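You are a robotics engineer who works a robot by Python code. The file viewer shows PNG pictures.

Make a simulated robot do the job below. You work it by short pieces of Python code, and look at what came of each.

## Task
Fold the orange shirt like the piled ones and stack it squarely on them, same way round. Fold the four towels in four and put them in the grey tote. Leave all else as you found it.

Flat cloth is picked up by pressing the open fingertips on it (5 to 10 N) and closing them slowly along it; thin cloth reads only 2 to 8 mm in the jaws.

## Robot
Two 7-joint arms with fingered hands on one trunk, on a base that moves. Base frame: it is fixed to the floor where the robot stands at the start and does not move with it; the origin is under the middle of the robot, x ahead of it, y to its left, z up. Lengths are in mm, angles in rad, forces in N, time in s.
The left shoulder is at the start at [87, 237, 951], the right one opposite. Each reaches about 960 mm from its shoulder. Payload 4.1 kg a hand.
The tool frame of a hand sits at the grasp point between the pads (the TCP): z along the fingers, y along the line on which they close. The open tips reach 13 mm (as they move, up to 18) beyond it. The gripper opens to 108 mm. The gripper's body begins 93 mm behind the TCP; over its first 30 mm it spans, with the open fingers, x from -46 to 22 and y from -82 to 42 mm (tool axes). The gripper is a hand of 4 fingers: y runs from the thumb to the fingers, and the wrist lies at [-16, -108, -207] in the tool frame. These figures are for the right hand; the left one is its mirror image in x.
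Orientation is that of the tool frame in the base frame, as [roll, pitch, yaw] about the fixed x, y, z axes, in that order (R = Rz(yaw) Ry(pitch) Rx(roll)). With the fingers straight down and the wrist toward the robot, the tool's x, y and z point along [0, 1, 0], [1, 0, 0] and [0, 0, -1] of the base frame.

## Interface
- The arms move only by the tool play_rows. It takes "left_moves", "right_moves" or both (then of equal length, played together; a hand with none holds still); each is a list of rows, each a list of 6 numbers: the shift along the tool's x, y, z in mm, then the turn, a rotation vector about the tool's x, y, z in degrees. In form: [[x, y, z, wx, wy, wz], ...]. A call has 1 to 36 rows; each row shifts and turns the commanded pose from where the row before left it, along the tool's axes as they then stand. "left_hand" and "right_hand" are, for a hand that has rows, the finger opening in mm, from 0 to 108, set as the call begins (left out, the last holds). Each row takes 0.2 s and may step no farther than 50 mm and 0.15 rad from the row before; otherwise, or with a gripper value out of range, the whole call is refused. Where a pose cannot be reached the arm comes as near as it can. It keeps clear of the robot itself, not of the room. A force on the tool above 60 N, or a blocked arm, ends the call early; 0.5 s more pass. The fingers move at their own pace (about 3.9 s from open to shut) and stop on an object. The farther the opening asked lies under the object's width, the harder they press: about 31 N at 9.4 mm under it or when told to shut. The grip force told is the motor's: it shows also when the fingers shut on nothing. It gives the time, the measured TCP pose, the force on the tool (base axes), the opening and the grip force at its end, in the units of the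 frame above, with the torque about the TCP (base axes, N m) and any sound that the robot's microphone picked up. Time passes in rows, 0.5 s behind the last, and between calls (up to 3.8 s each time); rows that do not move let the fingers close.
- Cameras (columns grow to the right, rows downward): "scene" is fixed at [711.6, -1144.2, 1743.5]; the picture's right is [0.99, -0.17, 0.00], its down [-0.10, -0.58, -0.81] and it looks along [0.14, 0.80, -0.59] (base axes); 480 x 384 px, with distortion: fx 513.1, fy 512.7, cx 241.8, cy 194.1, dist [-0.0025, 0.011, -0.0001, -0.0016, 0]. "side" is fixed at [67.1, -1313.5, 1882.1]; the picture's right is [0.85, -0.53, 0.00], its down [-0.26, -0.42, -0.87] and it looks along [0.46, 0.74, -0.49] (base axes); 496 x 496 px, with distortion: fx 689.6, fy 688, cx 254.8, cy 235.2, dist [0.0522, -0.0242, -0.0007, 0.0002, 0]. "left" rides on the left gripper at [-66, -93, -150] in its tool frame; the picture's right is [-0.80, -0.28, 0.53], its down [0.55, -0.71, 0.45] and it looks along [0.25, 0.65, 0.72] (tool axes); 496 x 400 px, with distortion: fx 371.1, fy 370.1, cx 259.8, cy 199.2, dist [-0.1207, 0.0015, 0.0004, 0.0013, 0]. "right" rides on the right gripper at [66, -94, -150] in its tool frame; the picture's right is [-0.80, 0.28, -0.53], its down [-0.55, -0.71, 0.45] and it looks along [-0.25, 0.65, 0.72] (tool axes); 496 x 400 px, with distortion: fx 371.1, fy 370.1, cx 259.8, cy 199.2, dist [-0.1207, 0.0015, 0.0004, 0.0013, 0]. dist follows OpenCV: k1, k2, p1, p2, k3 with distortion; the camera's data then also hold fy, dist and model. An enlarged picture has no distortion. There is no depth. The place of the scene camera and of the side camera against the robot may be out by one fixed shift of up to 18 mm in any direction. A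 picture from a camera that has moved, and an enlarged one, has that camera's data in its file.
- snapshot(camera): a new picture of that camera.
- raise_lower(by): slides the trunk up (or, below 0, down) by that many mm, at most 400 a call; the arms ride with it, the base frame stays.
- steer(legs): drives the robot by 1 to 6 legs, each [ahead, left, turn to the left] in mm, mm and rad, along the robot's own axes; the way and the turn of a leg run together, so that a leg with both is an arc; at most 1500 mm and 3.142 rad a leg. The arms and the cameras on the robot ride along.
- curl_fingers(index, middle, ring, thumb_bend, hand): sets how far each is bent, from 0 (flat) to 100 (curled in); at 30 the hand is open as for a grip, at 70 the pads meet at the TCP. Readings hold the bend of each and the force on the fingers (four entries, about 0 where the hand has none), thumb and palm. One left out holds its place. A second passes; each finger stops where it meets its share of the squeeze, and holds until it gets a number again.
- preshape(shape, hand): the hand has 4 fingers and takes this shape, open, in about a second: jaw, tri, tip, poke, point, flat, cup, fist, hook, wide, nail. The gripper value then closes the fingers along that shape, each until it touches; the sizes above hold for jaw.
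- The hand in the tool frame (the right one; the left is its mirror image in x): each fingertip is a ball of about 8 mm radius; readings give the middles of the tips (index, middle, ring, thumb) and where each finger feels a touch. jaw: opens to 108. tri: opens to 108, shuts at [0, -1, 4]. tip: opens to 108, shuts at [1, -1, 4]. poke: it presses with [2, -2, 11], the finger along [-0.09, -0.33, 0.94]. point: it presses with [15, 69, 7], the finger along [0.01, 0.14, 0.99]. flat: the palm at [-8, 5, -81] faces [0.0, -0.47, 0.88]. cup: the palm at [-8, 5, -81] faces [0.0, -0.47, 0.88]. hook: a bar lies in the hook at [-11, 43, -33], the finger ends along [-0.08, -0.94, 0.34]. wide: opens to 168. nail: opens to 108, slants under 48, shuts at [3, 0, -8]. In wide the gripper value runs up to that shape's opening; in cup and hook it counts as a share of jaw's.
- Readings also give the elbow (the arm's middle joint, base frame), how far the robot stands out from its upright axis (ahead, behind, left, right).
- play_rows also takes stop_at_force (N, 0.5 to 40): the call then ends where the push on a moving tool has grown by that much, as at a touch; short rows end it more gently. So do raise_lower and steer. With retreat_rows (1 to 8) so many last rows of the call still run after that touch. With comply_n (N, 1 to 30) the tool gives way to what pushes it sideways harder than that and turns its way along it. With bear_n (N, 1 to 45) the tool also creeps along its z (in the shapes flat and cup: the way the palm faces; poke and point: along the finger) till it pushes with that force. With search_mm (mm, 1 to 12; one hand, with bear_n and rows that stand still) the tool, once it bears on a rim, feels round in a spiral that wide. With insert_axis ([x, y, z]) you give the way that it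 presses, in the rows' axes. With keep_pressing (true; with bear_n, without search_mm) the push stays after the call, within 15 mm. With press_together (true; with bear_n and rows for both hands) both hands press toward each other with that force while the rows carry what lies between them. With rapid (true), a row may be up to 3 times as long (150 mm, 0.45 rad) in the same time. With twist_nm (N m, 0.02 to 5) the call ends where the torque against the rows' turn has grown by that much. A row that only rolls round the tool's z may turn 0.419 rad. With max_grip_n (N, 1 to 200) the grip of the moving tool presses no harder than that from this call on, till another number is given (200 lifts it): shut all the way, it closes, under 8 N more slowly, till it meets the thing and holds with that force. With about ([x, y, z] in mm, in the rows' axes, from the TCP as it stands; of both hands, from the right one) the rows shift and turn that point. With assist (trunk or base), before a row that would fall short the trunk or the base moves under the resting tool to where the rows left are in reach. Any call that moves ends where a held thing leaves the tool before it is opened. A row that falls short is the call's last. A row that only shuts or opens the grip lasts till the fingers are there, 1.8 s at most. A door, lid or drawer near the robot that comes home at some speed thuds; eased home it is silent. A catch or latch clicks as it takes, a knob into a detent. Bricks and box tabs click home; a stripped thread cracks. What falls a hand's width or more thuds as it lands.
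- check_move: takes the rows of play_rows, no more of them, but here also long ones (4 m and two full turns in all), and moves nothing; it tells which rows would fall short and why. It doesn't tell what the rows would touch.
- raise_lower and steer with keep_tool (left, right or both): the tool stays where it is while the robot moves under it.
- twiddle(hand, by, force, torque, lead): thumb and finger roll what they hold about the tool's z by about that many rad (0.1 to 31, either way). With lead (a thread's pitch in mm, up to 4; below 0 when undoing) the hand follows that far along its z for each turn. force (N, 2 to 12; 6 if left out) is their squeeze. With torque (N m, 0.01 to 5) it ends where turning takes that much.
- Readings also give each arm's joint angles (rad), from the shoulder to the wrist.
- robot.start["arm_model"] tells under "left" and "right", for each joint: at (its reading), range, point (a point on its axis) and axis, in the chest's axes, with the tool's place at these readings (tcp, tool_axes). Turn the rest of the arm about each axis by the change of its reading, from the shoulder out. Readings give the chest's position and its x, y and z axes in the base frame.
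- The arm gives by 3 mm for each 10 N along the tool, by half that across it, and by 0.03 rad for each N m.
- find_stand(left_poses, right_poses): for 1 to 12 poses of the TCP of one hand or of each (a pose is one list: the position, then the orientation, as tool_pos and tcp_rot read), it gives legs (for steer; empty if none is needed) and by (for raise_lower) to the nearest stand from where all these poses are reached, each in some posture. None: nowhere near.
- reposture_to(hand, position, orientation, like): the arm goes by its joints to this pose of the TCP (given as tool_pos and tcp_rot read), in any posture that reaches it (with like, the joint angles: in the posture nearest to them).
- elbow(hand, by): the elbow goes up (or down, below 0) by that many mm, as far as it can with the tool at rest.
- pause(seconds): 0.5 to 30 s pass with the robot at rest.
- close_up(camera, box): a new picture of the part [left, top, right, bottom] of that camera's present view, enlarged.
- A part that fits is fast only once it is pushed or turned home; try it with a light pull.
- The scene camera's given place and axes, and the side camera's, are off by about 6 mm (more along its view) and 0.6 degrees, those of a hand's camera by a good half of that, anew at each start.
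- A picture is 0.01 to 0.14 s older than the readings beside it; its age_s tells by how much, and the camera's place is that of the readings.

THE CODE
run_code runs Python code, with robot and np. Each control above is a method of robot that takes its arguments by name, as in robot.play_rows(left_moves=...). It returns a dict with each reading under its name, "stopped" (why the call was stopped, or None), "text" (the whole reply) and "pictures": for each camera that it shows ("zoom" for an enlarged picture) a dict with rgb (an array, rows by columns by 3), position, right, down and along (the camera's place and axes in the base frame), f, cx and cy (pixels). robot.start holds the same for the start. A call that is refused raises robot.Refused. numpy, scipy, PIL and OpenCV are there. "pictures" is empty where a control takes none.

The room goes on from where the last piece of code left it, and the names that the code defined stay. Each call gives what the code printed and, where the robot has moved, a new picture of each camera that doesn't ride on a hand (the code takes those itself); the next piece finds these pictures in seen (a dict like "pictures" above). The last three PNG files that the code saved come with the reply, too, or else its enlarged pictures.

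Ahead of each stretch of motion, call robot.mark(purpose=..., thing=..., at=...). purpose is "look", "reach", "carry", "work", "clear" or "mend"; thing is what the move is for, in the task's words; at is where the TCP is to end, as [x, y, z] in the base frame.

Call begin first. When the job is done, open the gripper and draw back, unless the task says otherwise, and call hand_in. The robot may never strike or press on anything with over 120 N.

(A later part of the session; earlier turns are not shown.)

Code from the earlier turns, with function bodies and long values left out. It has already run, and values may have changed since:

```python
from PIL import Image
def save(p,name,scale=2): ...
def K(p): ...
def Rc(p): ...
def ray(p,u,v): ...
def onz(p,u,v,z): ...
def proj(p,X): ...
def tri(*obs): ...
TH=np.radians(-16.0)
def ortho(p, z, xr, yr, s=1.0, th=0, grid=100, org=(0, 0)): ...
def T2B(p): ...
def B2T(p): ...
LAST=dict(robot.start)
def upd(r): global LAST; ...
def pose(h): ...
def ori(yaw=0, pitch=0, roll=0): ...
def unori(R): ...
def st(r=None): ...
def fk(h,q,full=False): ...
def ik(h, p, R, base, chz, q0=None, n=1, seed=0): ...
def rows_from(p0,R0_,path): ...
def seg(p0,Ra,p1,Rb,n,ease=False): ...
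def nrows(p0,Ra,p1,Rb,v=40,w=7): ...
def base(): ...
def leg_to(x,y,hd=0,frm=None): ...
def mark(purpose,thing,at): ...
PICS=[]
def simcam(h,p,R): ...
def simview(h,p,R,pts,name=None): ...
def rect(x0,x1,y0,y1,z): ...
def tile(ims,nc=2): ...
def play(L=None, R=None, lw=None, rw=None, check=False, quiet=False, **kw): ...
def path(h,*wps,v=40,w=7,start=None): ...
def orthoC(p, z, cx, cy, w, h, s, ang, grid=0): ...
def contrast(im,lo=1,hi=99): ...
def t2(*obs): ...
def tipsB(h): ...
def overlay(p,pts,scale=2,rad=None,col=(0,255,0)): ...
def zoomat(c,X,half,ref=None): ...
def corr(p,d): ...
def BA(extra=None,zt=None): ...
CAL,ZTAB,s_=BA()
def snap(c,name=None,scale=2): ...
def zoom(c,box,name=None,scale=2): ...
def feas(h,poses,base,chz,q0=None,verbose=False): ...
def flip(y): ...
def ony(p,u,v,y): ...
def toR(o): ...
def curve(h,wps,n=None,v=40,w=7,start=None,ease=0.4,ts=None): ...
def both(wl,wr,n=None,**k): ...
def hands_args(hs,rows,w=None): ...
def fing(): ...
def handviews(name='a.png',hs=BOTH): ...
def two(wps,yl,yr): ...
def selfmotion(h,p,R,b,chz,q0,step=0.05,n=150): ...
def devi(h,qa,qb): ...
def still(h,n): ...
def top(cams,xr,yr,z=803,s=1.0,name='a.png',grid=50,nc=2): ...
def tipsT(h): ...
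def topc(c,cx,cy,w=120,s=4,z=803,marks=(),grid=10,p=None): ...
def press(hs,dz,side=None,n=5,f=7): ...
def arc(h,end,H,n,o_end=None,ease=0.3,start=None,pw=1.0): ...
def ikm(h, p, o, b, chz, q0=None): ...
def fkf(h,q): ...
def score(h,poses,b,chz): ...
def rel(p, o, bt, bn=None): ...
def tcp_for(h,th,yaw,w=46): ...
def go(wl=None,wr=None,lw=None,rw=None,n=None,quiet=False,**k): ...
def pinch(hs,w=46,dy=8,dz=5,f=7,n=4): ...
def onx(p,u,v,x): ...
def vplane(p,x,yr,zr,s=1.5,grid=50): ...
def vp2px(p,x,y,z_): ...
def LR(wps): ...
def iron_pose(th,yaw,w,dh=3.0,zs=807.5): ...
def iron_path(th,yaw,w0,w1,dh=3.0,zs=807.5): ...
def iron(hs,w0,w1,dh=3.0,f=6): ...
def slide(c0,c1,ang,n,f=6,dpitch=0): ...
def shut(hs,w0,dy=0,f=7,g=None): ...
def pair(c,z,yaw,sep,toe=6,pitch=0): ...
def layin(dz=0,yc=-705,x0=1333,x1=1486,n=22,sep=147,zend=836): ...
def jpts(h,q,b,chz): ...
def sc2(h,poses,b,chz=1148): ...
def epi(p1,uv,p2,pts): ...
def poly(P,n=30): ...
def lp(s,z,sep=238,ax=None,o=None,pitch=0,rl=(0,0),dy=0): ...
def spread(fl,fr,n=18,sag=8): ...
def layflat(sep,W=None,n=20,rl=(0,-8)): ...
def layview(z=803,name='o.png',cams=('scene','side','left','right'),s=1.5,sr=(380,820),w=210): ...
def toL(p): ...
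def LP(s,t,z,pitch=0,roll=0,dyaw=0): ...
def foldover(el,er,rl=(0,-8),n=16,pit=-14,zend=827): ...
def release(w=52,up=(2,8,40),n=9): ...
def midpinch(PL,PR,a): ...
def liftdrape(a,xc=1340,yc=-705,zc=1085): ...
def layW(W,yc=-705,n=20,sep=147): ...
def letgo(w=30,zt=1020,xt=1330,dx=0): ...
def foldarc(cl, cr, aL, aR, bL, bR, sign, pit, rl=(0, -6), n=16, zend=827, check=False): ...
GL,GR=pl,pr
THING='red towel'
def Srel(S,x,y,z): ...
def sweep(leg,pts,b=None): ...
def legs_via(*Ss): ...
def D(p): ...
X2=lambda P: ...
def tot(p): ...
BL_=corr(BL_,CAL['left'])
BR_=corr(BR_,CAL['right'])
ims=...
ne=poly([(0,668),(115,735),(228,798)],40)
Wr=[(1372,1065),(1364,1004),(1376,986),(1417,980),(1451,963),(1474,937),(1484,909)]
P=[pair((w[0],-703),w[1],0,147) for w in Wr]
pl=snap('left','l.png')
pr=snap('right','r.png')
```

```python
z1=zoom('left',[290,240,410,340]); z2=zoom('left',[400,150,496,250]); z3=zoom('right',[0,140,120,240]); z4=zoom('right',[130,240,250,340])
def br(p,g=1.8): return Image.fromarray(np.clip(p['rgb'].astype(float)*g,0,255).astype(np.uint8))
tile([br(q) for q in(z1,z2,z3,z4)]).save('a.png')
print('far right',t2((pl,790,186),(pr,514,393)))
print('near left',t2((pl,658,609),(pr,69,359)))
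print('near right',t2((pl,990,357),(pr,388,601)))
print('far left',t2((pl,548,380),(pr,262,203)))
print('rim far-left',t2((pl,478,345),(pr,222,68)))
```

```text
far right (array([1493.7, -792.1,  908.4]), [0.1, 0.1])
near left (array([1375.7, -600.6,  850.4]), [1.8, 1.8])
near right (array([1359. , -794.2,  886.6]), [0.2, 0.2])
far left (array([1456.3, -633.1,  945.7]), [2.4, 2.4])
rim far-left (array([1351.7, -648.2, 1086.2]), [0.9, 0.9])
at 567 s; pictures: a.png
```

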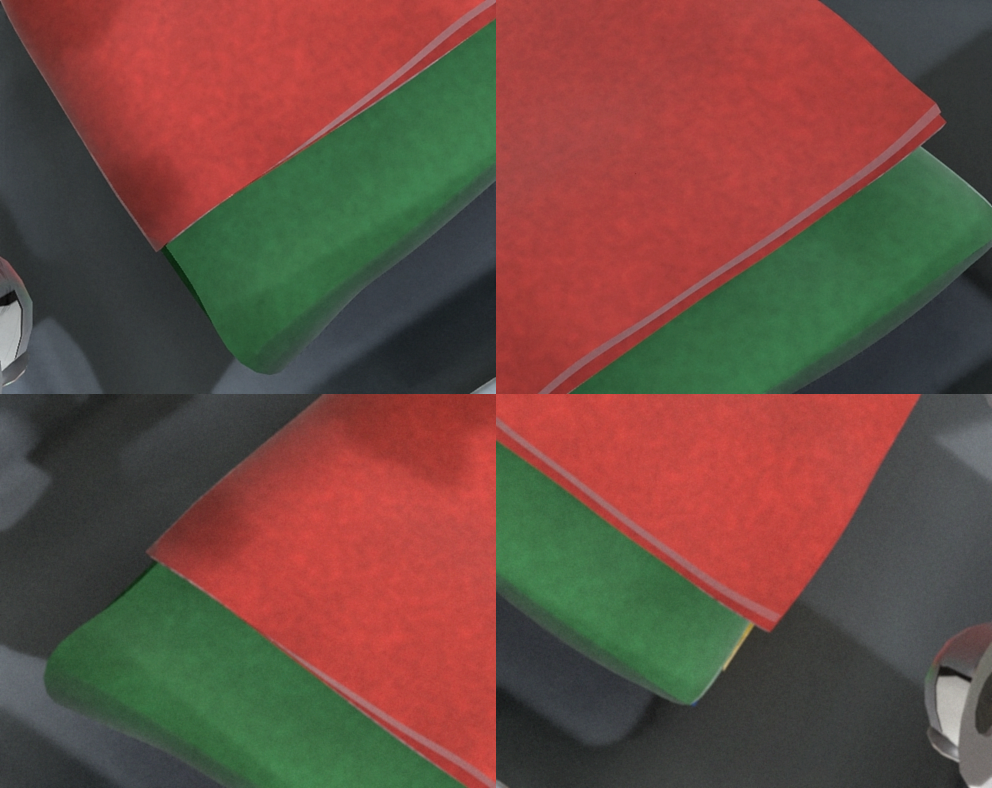

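```python
def vis(h,p,o,pts):
    p0,R0_=pose(h); cam=snap(h); R1=ori(*o); out=[]
    for X in pts:
        Xl=p0+R0_.apply(R1.inv().apply(np.array(X,float)-p)); out.append(proj(cam,T2B([Xl]))[0].round().tolist())
    return out,(np.array(p)+R1.apply([-66 if h=='left' else 66,-93,-150])).round()
pts=[(1365,-603,870),(1365,-797,870),(1500,-603,895),(1500,-797,895),(1190,-660,875)]
for h,p,o in[('left',(1190,-530,1015),(-14,18)),('left',(1190,-560,1015),(-8,18)),('right',(1185,-870,1015),(12,18)),('right',(1185,-850,1015),(6,18))]:
    print(h,p,o,vis(h,np.array(p,float),o,pts),sc2(h,[(p,o)],base()))
```

```text
left (1190, -530, 1015) (-14, 18) ([[341.0, 213.0], [468.0, 98.0], [285.0, 161.0], [388.0, 70.0], [514.0, 257.0]], array([1043., -561., 1129.])) [(-0.1, [1064, -433, 1509], 0.36)]
left (1190, -560, 1015) (-8, 18) ([[335.0, 222.0], [478.0, 110.0], [287.0, 161.0], [400.0, 71.0], [495.0, 295.0]], array([1047., -607., 1129.])) [(0.08, [1197, -375, 1424], 0.5)]
right (1185, -870, 1015) (12, 18) ([[51.0, 97.0], [180.0, 208.0], [128.0, 66.0], [233.0, 155.0], [-58.0, 186.0]], array([1039., -833., 1129.])) [(0.14, [787, -1136, 1096], 1.41)]
right (1185, -850, 1015) (6, 18) ([[34.0, 103.0], [178.0, 212.0], [110.0, 63.0], [224.0, 151.0], [-64.0, 215.0]], array([1044., -798., 1129.])) [(0.04, [826, -1136, 1085], 1.36)]
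at 567 s; pictures: none, as the robot has not moved
```

```python
S=robot.start['pictures']; print(S.keys())
tile([Image.fromarray(S[c]['rgb']) for c in S]).save('a.png')
for h,p,o in[('left',(1285,-585,1045),(-8,8)),('right',(1280,-815,1045),(4,8))]:
    print(sc2(h,[(p,o)],base()))
print([ (k,LAST[k]) for k in LAST if 'stand' in k.lower() or 'out' in k.lower()])
```

```text
dict_keys(['scene', 'right', 'left', 'side'])
[(0.36, [1274, -247, 1296], 0.75)]
[(0.34, [970, -1115, 1170], 1.33)]
[('stands out', [640.0, 290.0, 360.0, 580.0]), ("right joints allow a turn about the tool's z of", [1.222, -0.349]), ("left joints allow a turn about the tool's z of", [1.047, -0.698]), ('left hand out of reach, approached as far as the arm can', 'row 1'), ('right hand out of reach, approached as far as the arm can', 'row 12 (row 12: joint 7 at its end (1 is at the shoulder); short by 2.0 mm and 0.017 rad)')]
at 567 s; pictures: a.png
```

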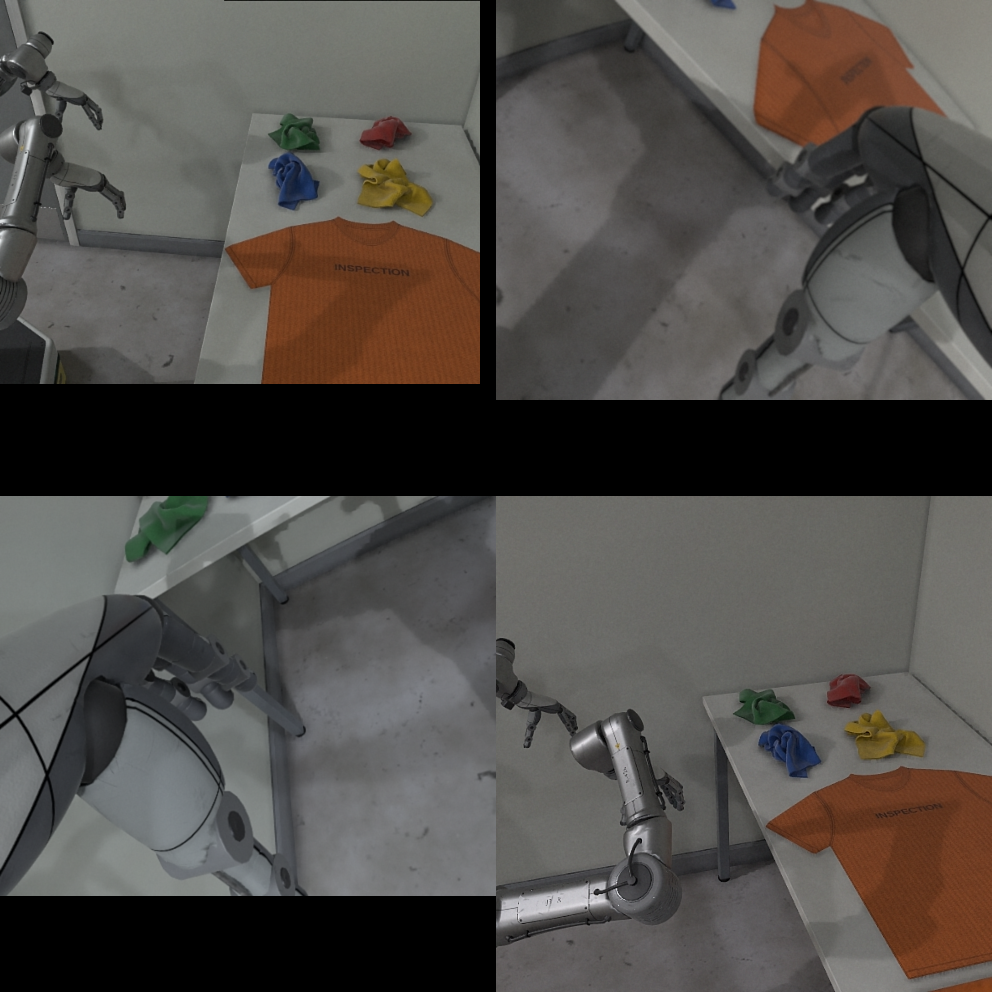

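```python
mark('clear',THING,(1020,-655,1050))
go([((1285,-590,1050),(-8,4))],[((1280,-815,1050),(4,4))],lw=80,rw=80,n=7)
r=robot.steer(legs=[[-270,0,0]]); st(r)
pl=snap('left','l.png'); pr=snap('right','r.png')
ims=[]
for c,p in(('left',pl),('right',pr)):
    uv=proj(p,T2B([(x,y,z) for x in(1340,1510) for y in(-600,-800) for z in(840,905)])); print(uv.min(0),uv.max(0))
    box=[max(0,uv[:,0].min()),max(0,uv[:,1].min()),min(496,uv[:,0].max()),min(400,uv[:,1].max())]
    ims.append(br(zoom(c,box)).resize((744,591),Image.LANCZOS))
tile(ims).save('a.png')
```

```text
t 568.5 stopped None []
  left [1285.7 -589.5 1050.5] [-8.4  3.6  0.2] F [-0.1  0.7  1.1] w 79.2 gf 0.0 elb [1222. -262. 1399.]
  right [1280.5 -814.8 1049.1] [ 4.2  3.7 -0.2] F [-2.5  0.3 -0.9] w 77.3 gf 0.1 elb [  945. -1075.  1343.]
  base [ 787.2 -508.6] -9.9 chest [ 786.5 -508.2 1146.7]
t 571.1 stopped None []
  left [1014.7 -543.4 1050.1] [-8.4  3.6  0.2] F [0.5 0.5 0.3] w 79.2 gf 0.1 elb [ 950. -216. 1399.]
  right [1009.2 -768.9 1048.5] [ 4.2  3.6 -0.2] F [-3.1 -0.7 -1.3] w 77.7 gf 0.1 elb [  673. -1029.  1343.]
  base [ 509.2 -463.2] -9.6 chest [ 515.6 -461.8 1146.7]
[226.18834782  -5.92078487] [389.72409951 140.5630803 ]
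[163.34883807  15.34715307] [318.01315641 165.45963531]
at 571 s; pictures: scene, side, l.png, r.png, a.png
```

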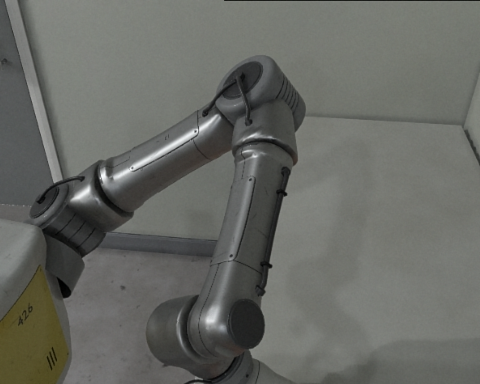

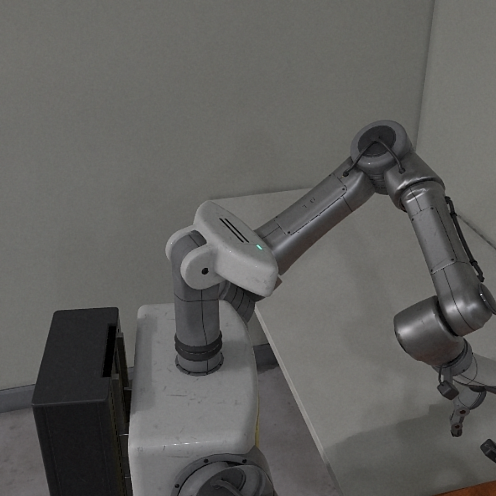

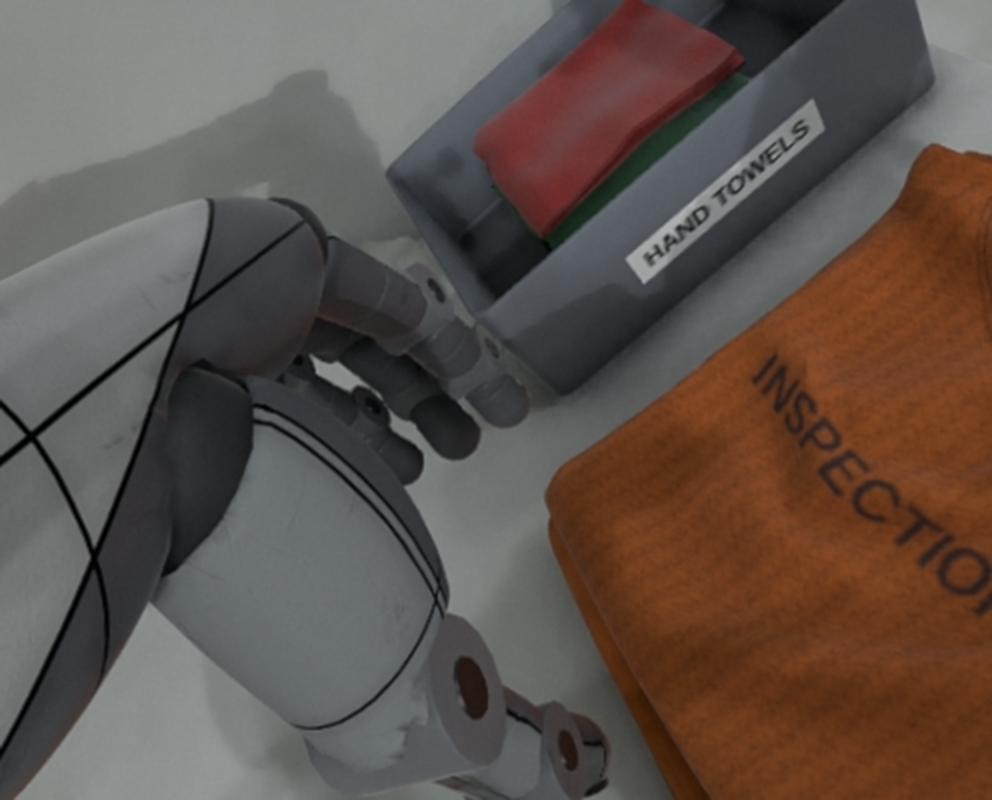

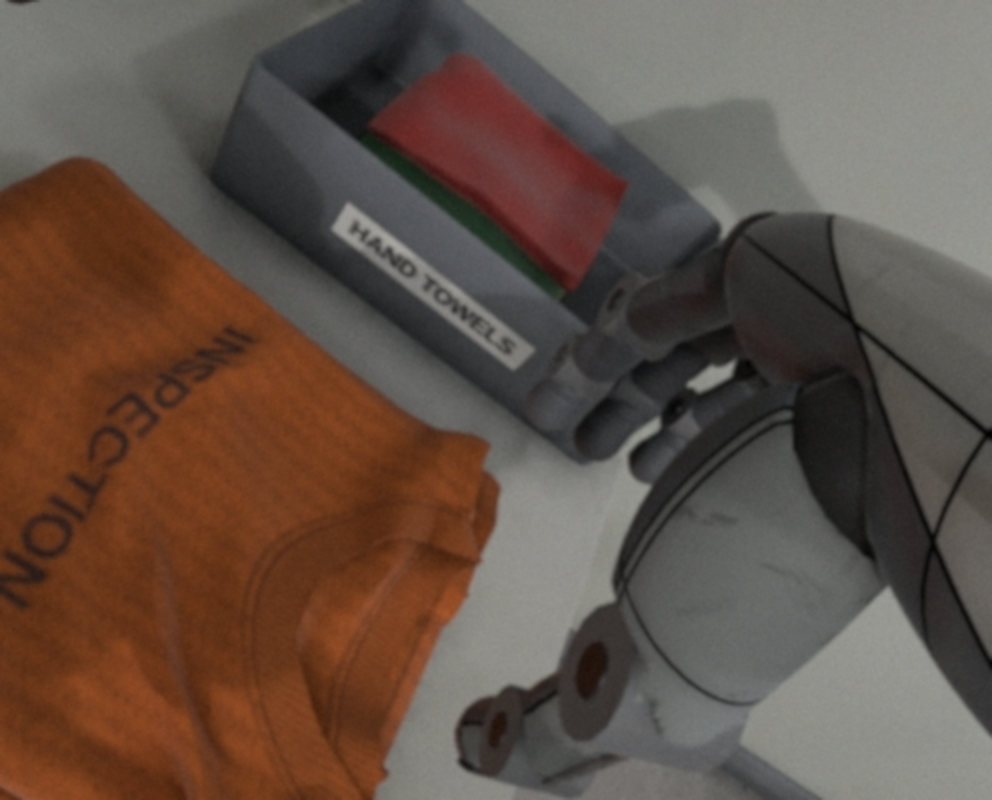

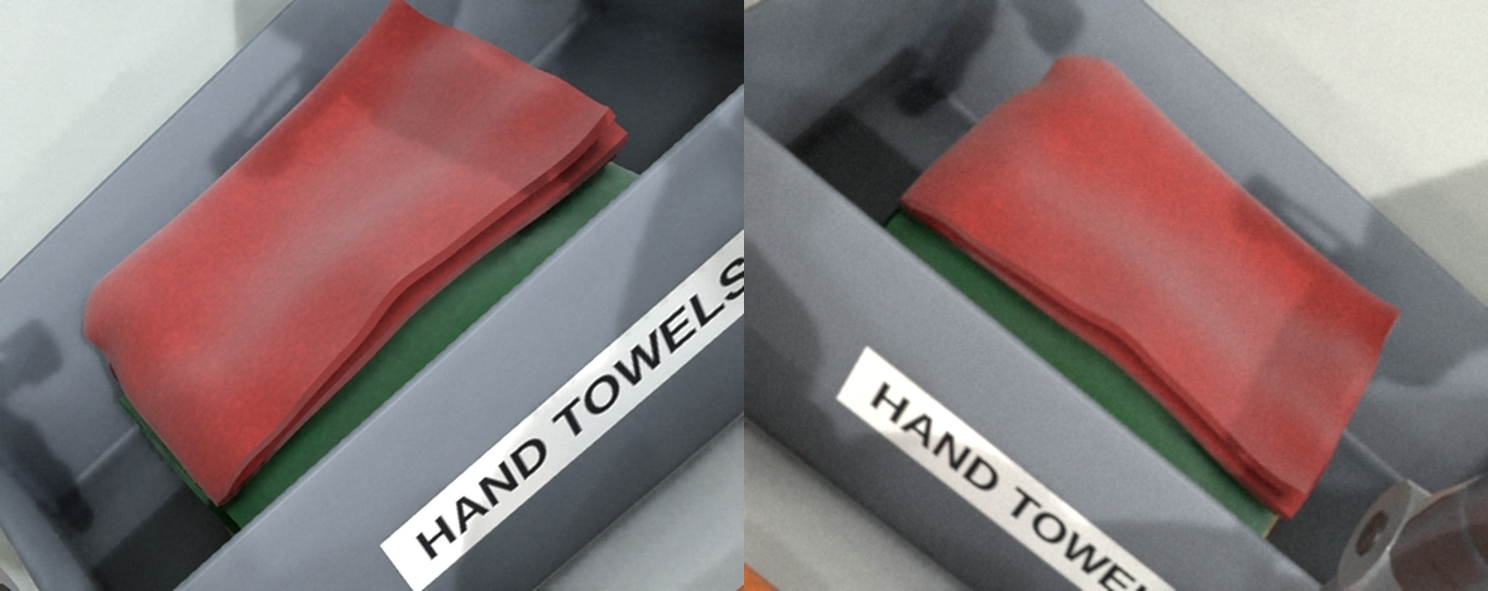

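```python
PL1,PR1=pl,pr
q1=zoom('left',[325,5,385,55]); q2=zoom('left',[232,55,312,125]); q3=zoom('right',[255,85,325,150]); q4=zoom('right',[175,20,245,90])
tile([br(q,2.0).resize((744,591),Image.LANCZOS) for q in(q1,q2,q3,q4)]).save('a.png')
```

```text
at 571 s; pictures: a.png
```

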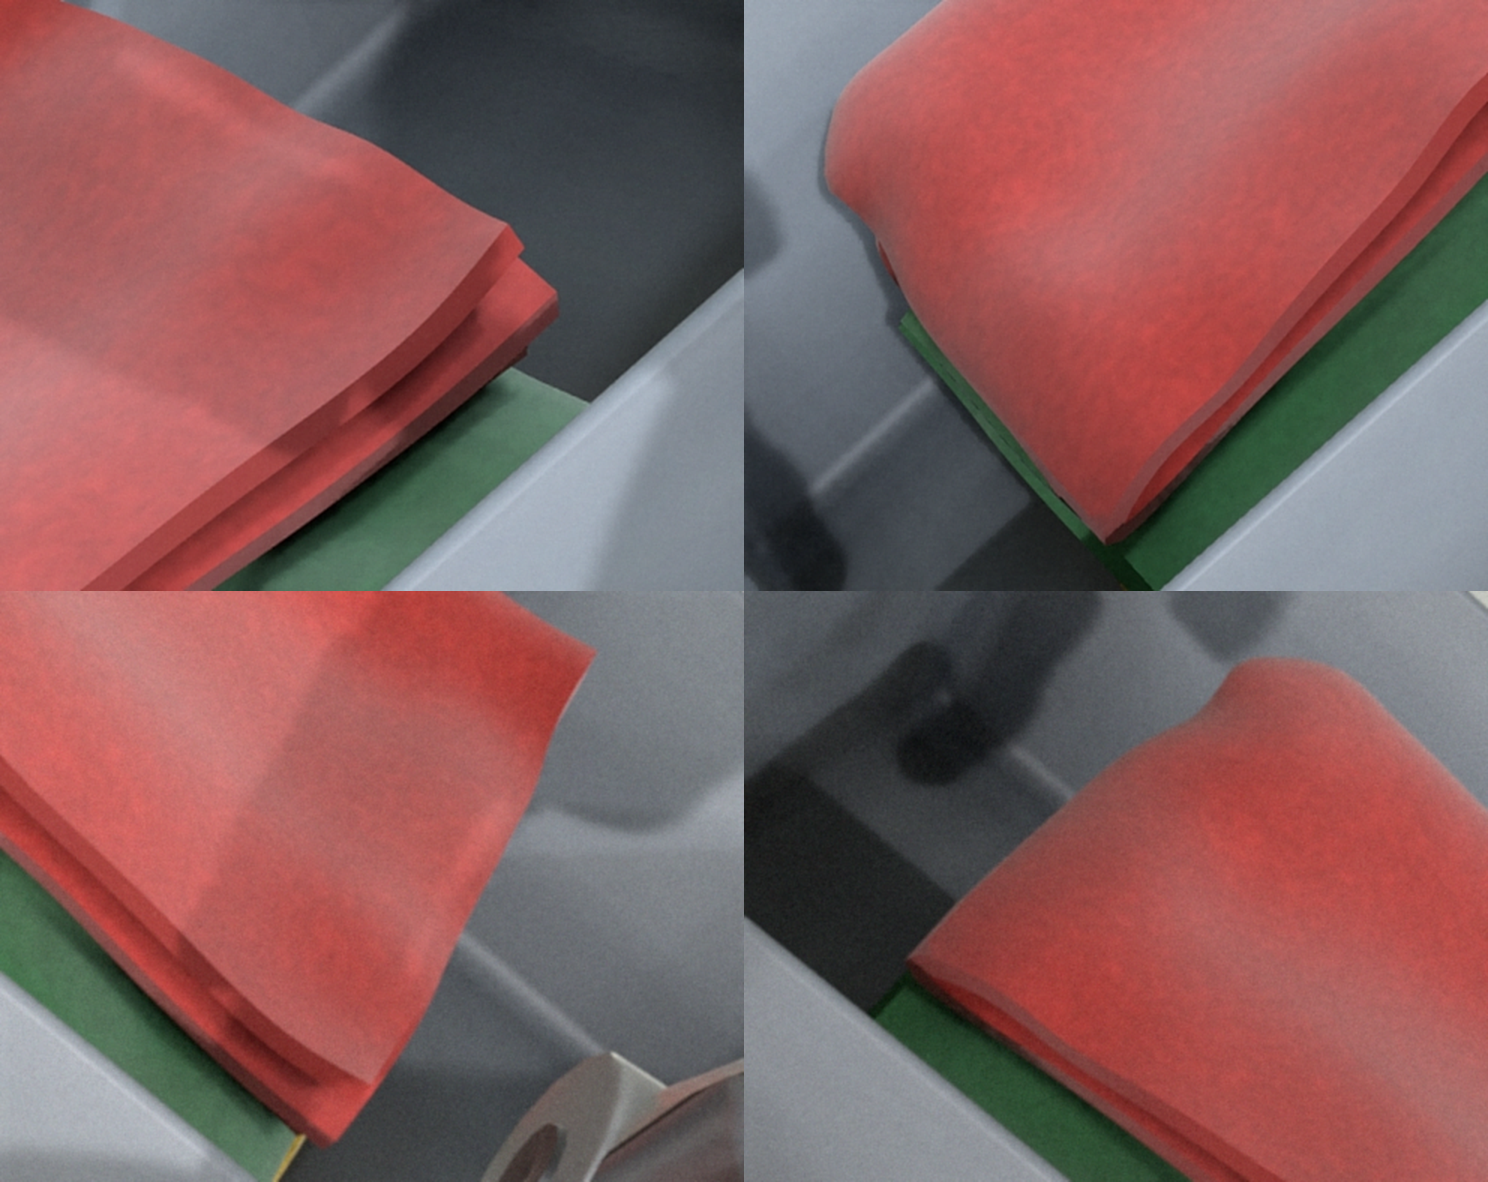

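```python
def gam(p,g=.5,k=1.25): return Image.fromarray(np.clip((p['rgb']/255.)**g*255*k,0,255).astype(np.uint8))
qs=[zoom('left',[345,22,380,52]),zoom('left',[310,45,350,78]),zoom('left',[258,88,303,126]),zoom('right',[180,55,225,92]),zoom('right',[215,80,260,117]),zoom('right',[252,112,297,150])]
tile([gam(q,.55,1.3) for q in qs],3).save('a.png')
f=496/744
print('top corner R',t2((q1,*X2([(508*f,224*f)])[0]),(q3,*X2([(370*f,(1085-591)*f)])[0]),(z2,*X2([(938-496,103)])[0]),(z4,*X2([(779-496,616-394)])[0])))
print('2nd corner R',t2((q1,*X2([(556*f,292*f)])[0]),(q3,*X2([(335*f,(1135-591)*f)])[0]),(z2,*X2([(945-496,122)])[0]),(z4,*X2([(772-496,630-394)])[0])))
print('near L',t2((q2,*X2([((1108-744)*f,541*f)])[0]),(q4,*X2([((907-744)*f,(960-591)*f)])[0]),(z1,*X2([(158,250)])[0]),(z3,*X2([(148,551-394)])[0])))
PL0,PR0=[corr(PICS[i][2],CAL[PICS[i][0]]) for i in[k for k,(c,t,p) in enumerate(PICS) if c in('left','right') and t==566.6][:2]]
print('far R',t2((PL0,790,186),(PR0,514,393),(q3,*X2([(596*f,(654-591)*f)])[0])))
print('rim far-left',t2((PL1,388,170),(PL0,478,345)) ,'rim near-left',t2((PL1,478,318),(PR1,255,60)))
```

```text
top corner R (array([1361.7, -796.8,  886.7]), [0.4, 0.8, 1.3, 1.2])
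2nd corner R (array([1363.7, -799.7,  872.7]), [0.6, 0.3, 1.7, 1.5])
near L (array([1367.1, -604.7,  868.4]), [0.7, 1.1, 2.4, 1.8])
far R (array([1495.9, -793.6,  906.2]), [0.8, 1.1, 1.8])
rim far-left (array([1597.8, -564. ,  881.2]), [27.9, 27.9]) rim near-left (array([1304. , -535.8,  899.5]), [0.1, 0.1])
at 571 s; pictures: a.png
```

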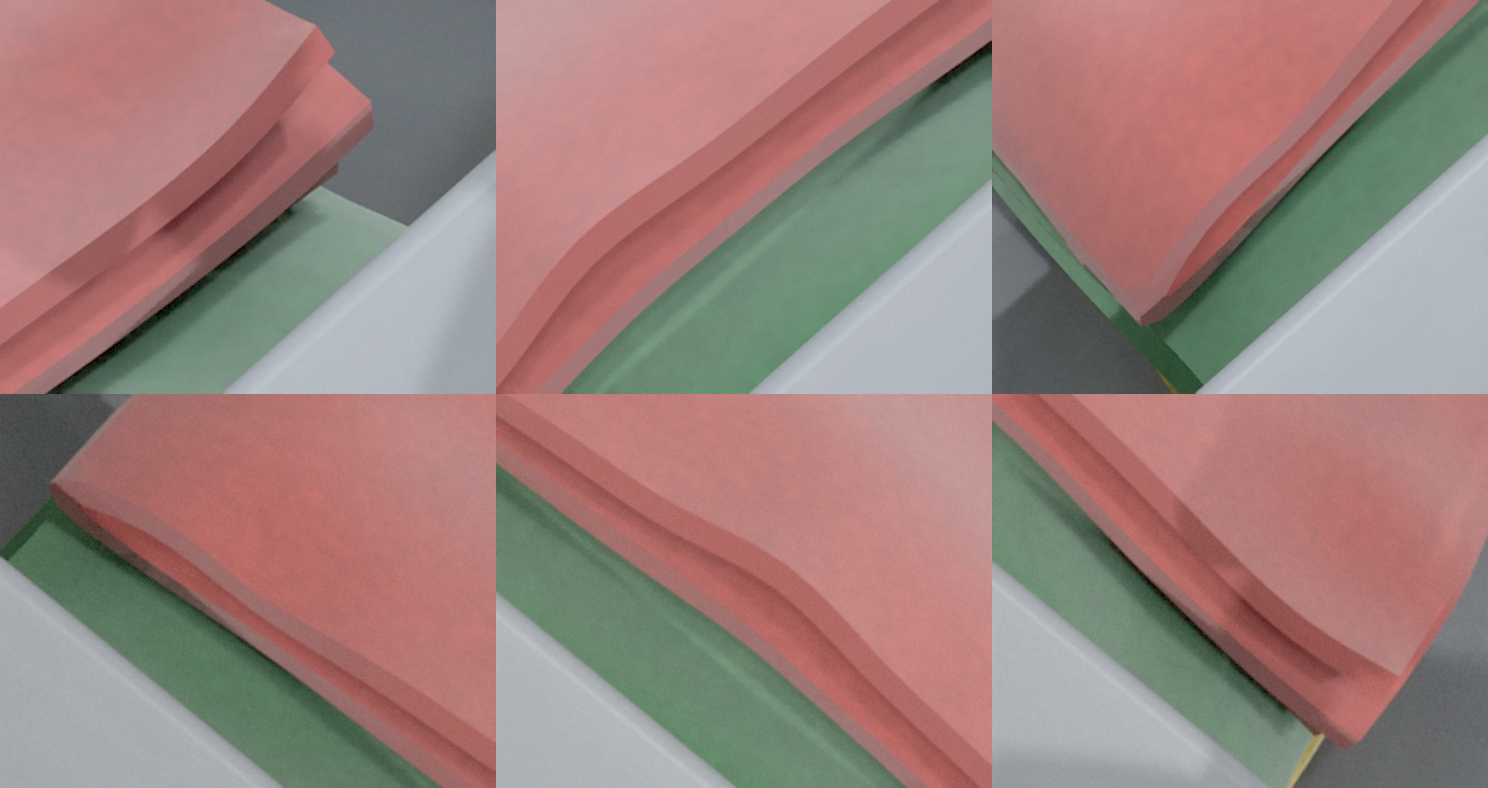

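```python
for nm,q,uv in[('lowR',qs[0],(338,165)),('2ndR',qs[0],(371,105)),('lowL',qs[2],(91,263)),('topL',qs[2],(150,320))]:
    print(nm,[B2T(onz(q,*uv,z)).round().tolist() for z in(855,862,868,873)])
q5=zoom('left',[236,70,281,118]); q6=zoom('left',[250,95,275,117])
tile([gam(q,.55,1.3).resize((744,591),Image.LANCZOS) for q in(q5,q6)]).save('a.png')
print('rim near-right',t2((PL1,920,0),(PR1,600,355)), 'rim far right',[B2T(onz(PR1,718/2,225/2,z)).round() for z in(895,905)])
```

```text
lowR [[1383.0, -802.0, 855.0], [1373.0, -798.0, 862.0], [1365.0, -794.0, 868.0], [1358.0, -791.0, 873.0]]
2ndR [[1388.0, -811.0, 855.0], [1378.0, -807.0, 862.0], [1369.0, -803.0, 868.0], [1362.0, -800.0, 873.0]]
lowL [[1410.0, -603.0, 855.0], [1399.0, -603.0, 862.0], [1390.0, -603.0, 868.0], [1383.0, -603.0, 873.0]]
topL [[1387.0, -604.0, 855.0], [1377.0, -604.0, 862.0], [1369.0, -604.0, 868.0], [1362.0, -604.0, 873.0]]
rim near-right (array([1149.6, -785.7,  994.8]), [5.9, 5.9]) rim far right [array([1580., -900.,  895.]), array([1557., -893.,  905.])]
at 571 s; pictures: a.png
```

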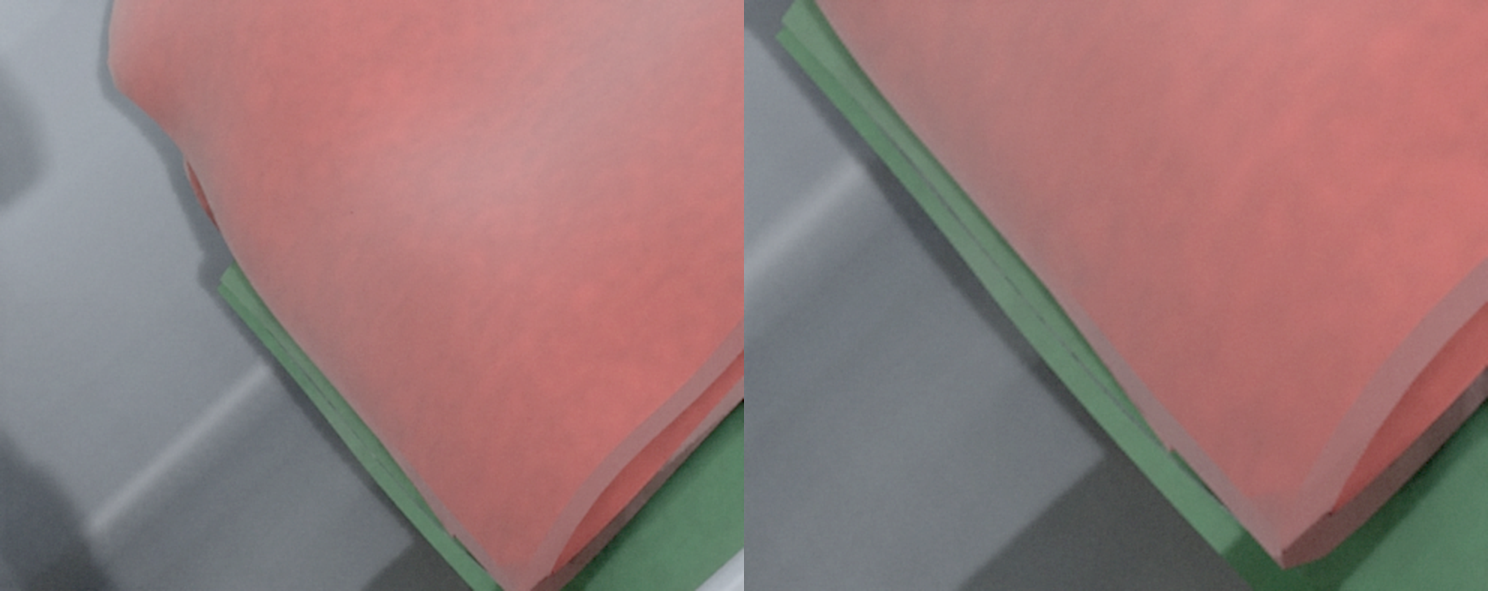

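```python
pl=snap('left'); pr=snap('right')
tile([ortho(p,875,(860,1620),(-950,-420),1.1,TH,50) for p in(pl,pr)]).save('o.png')
print(np.abs(pl['rgb'].astype(int)-PL1['rgb']).mean(),np.abs(pr['rgb'].astype(int)-PR1['rgb']).mean()); st()
```

```text
1.079959677419355 3.6948118279569893
  left [1014.7 -543.4 1050.1] [-8.4  3.6  0.2] F [0.5 0.5 0.3] w 79.2 gf 0.1 elb [ 950. -216. 1399.]
  right [1009.2 -768.9 1048.5] [ 4.2  3.6 -0.2] F [-3.1 -0.7 -1.3] w 77.7 gf 0.1 elb [  673. -1029.  1343.]
  base [ 509.2 -463.2] -9.6 chest [ 515.6 -461.8 1146.7]
at 571 s; pictures: o.png
```

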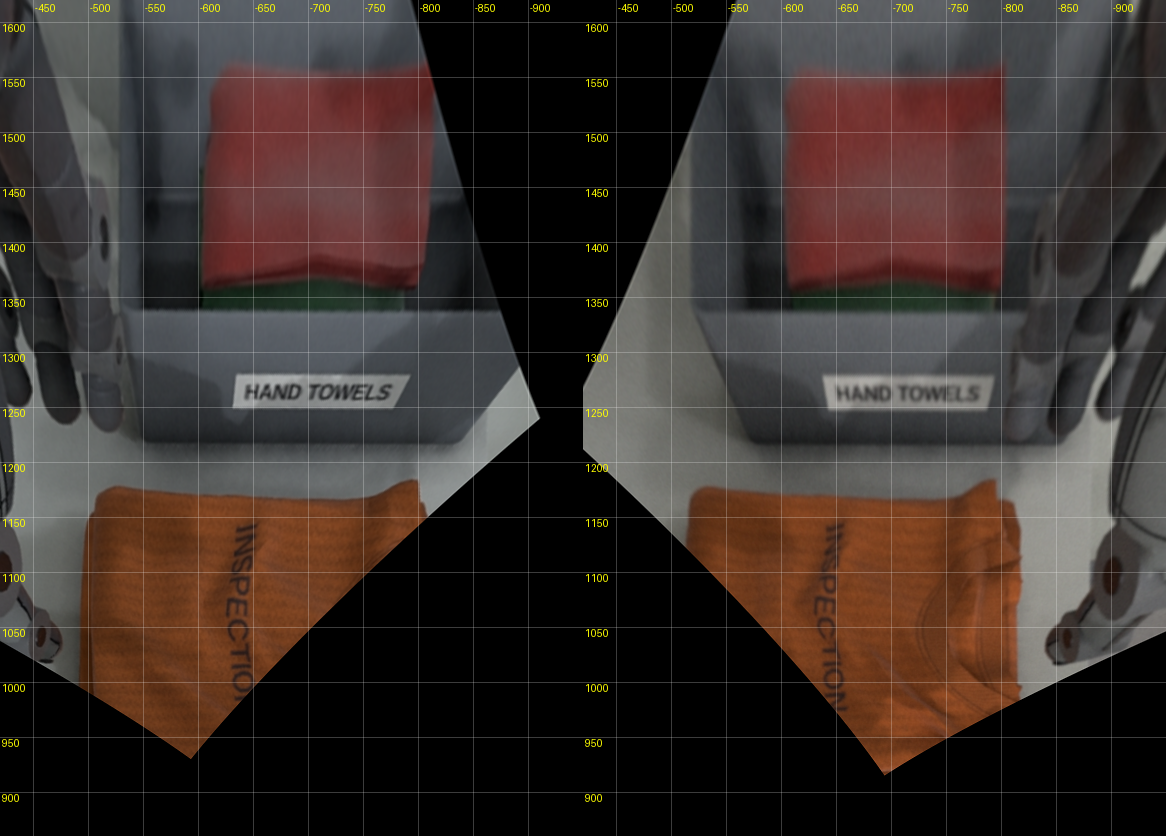

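Request:
hand_in()

```text
Handed in.
```

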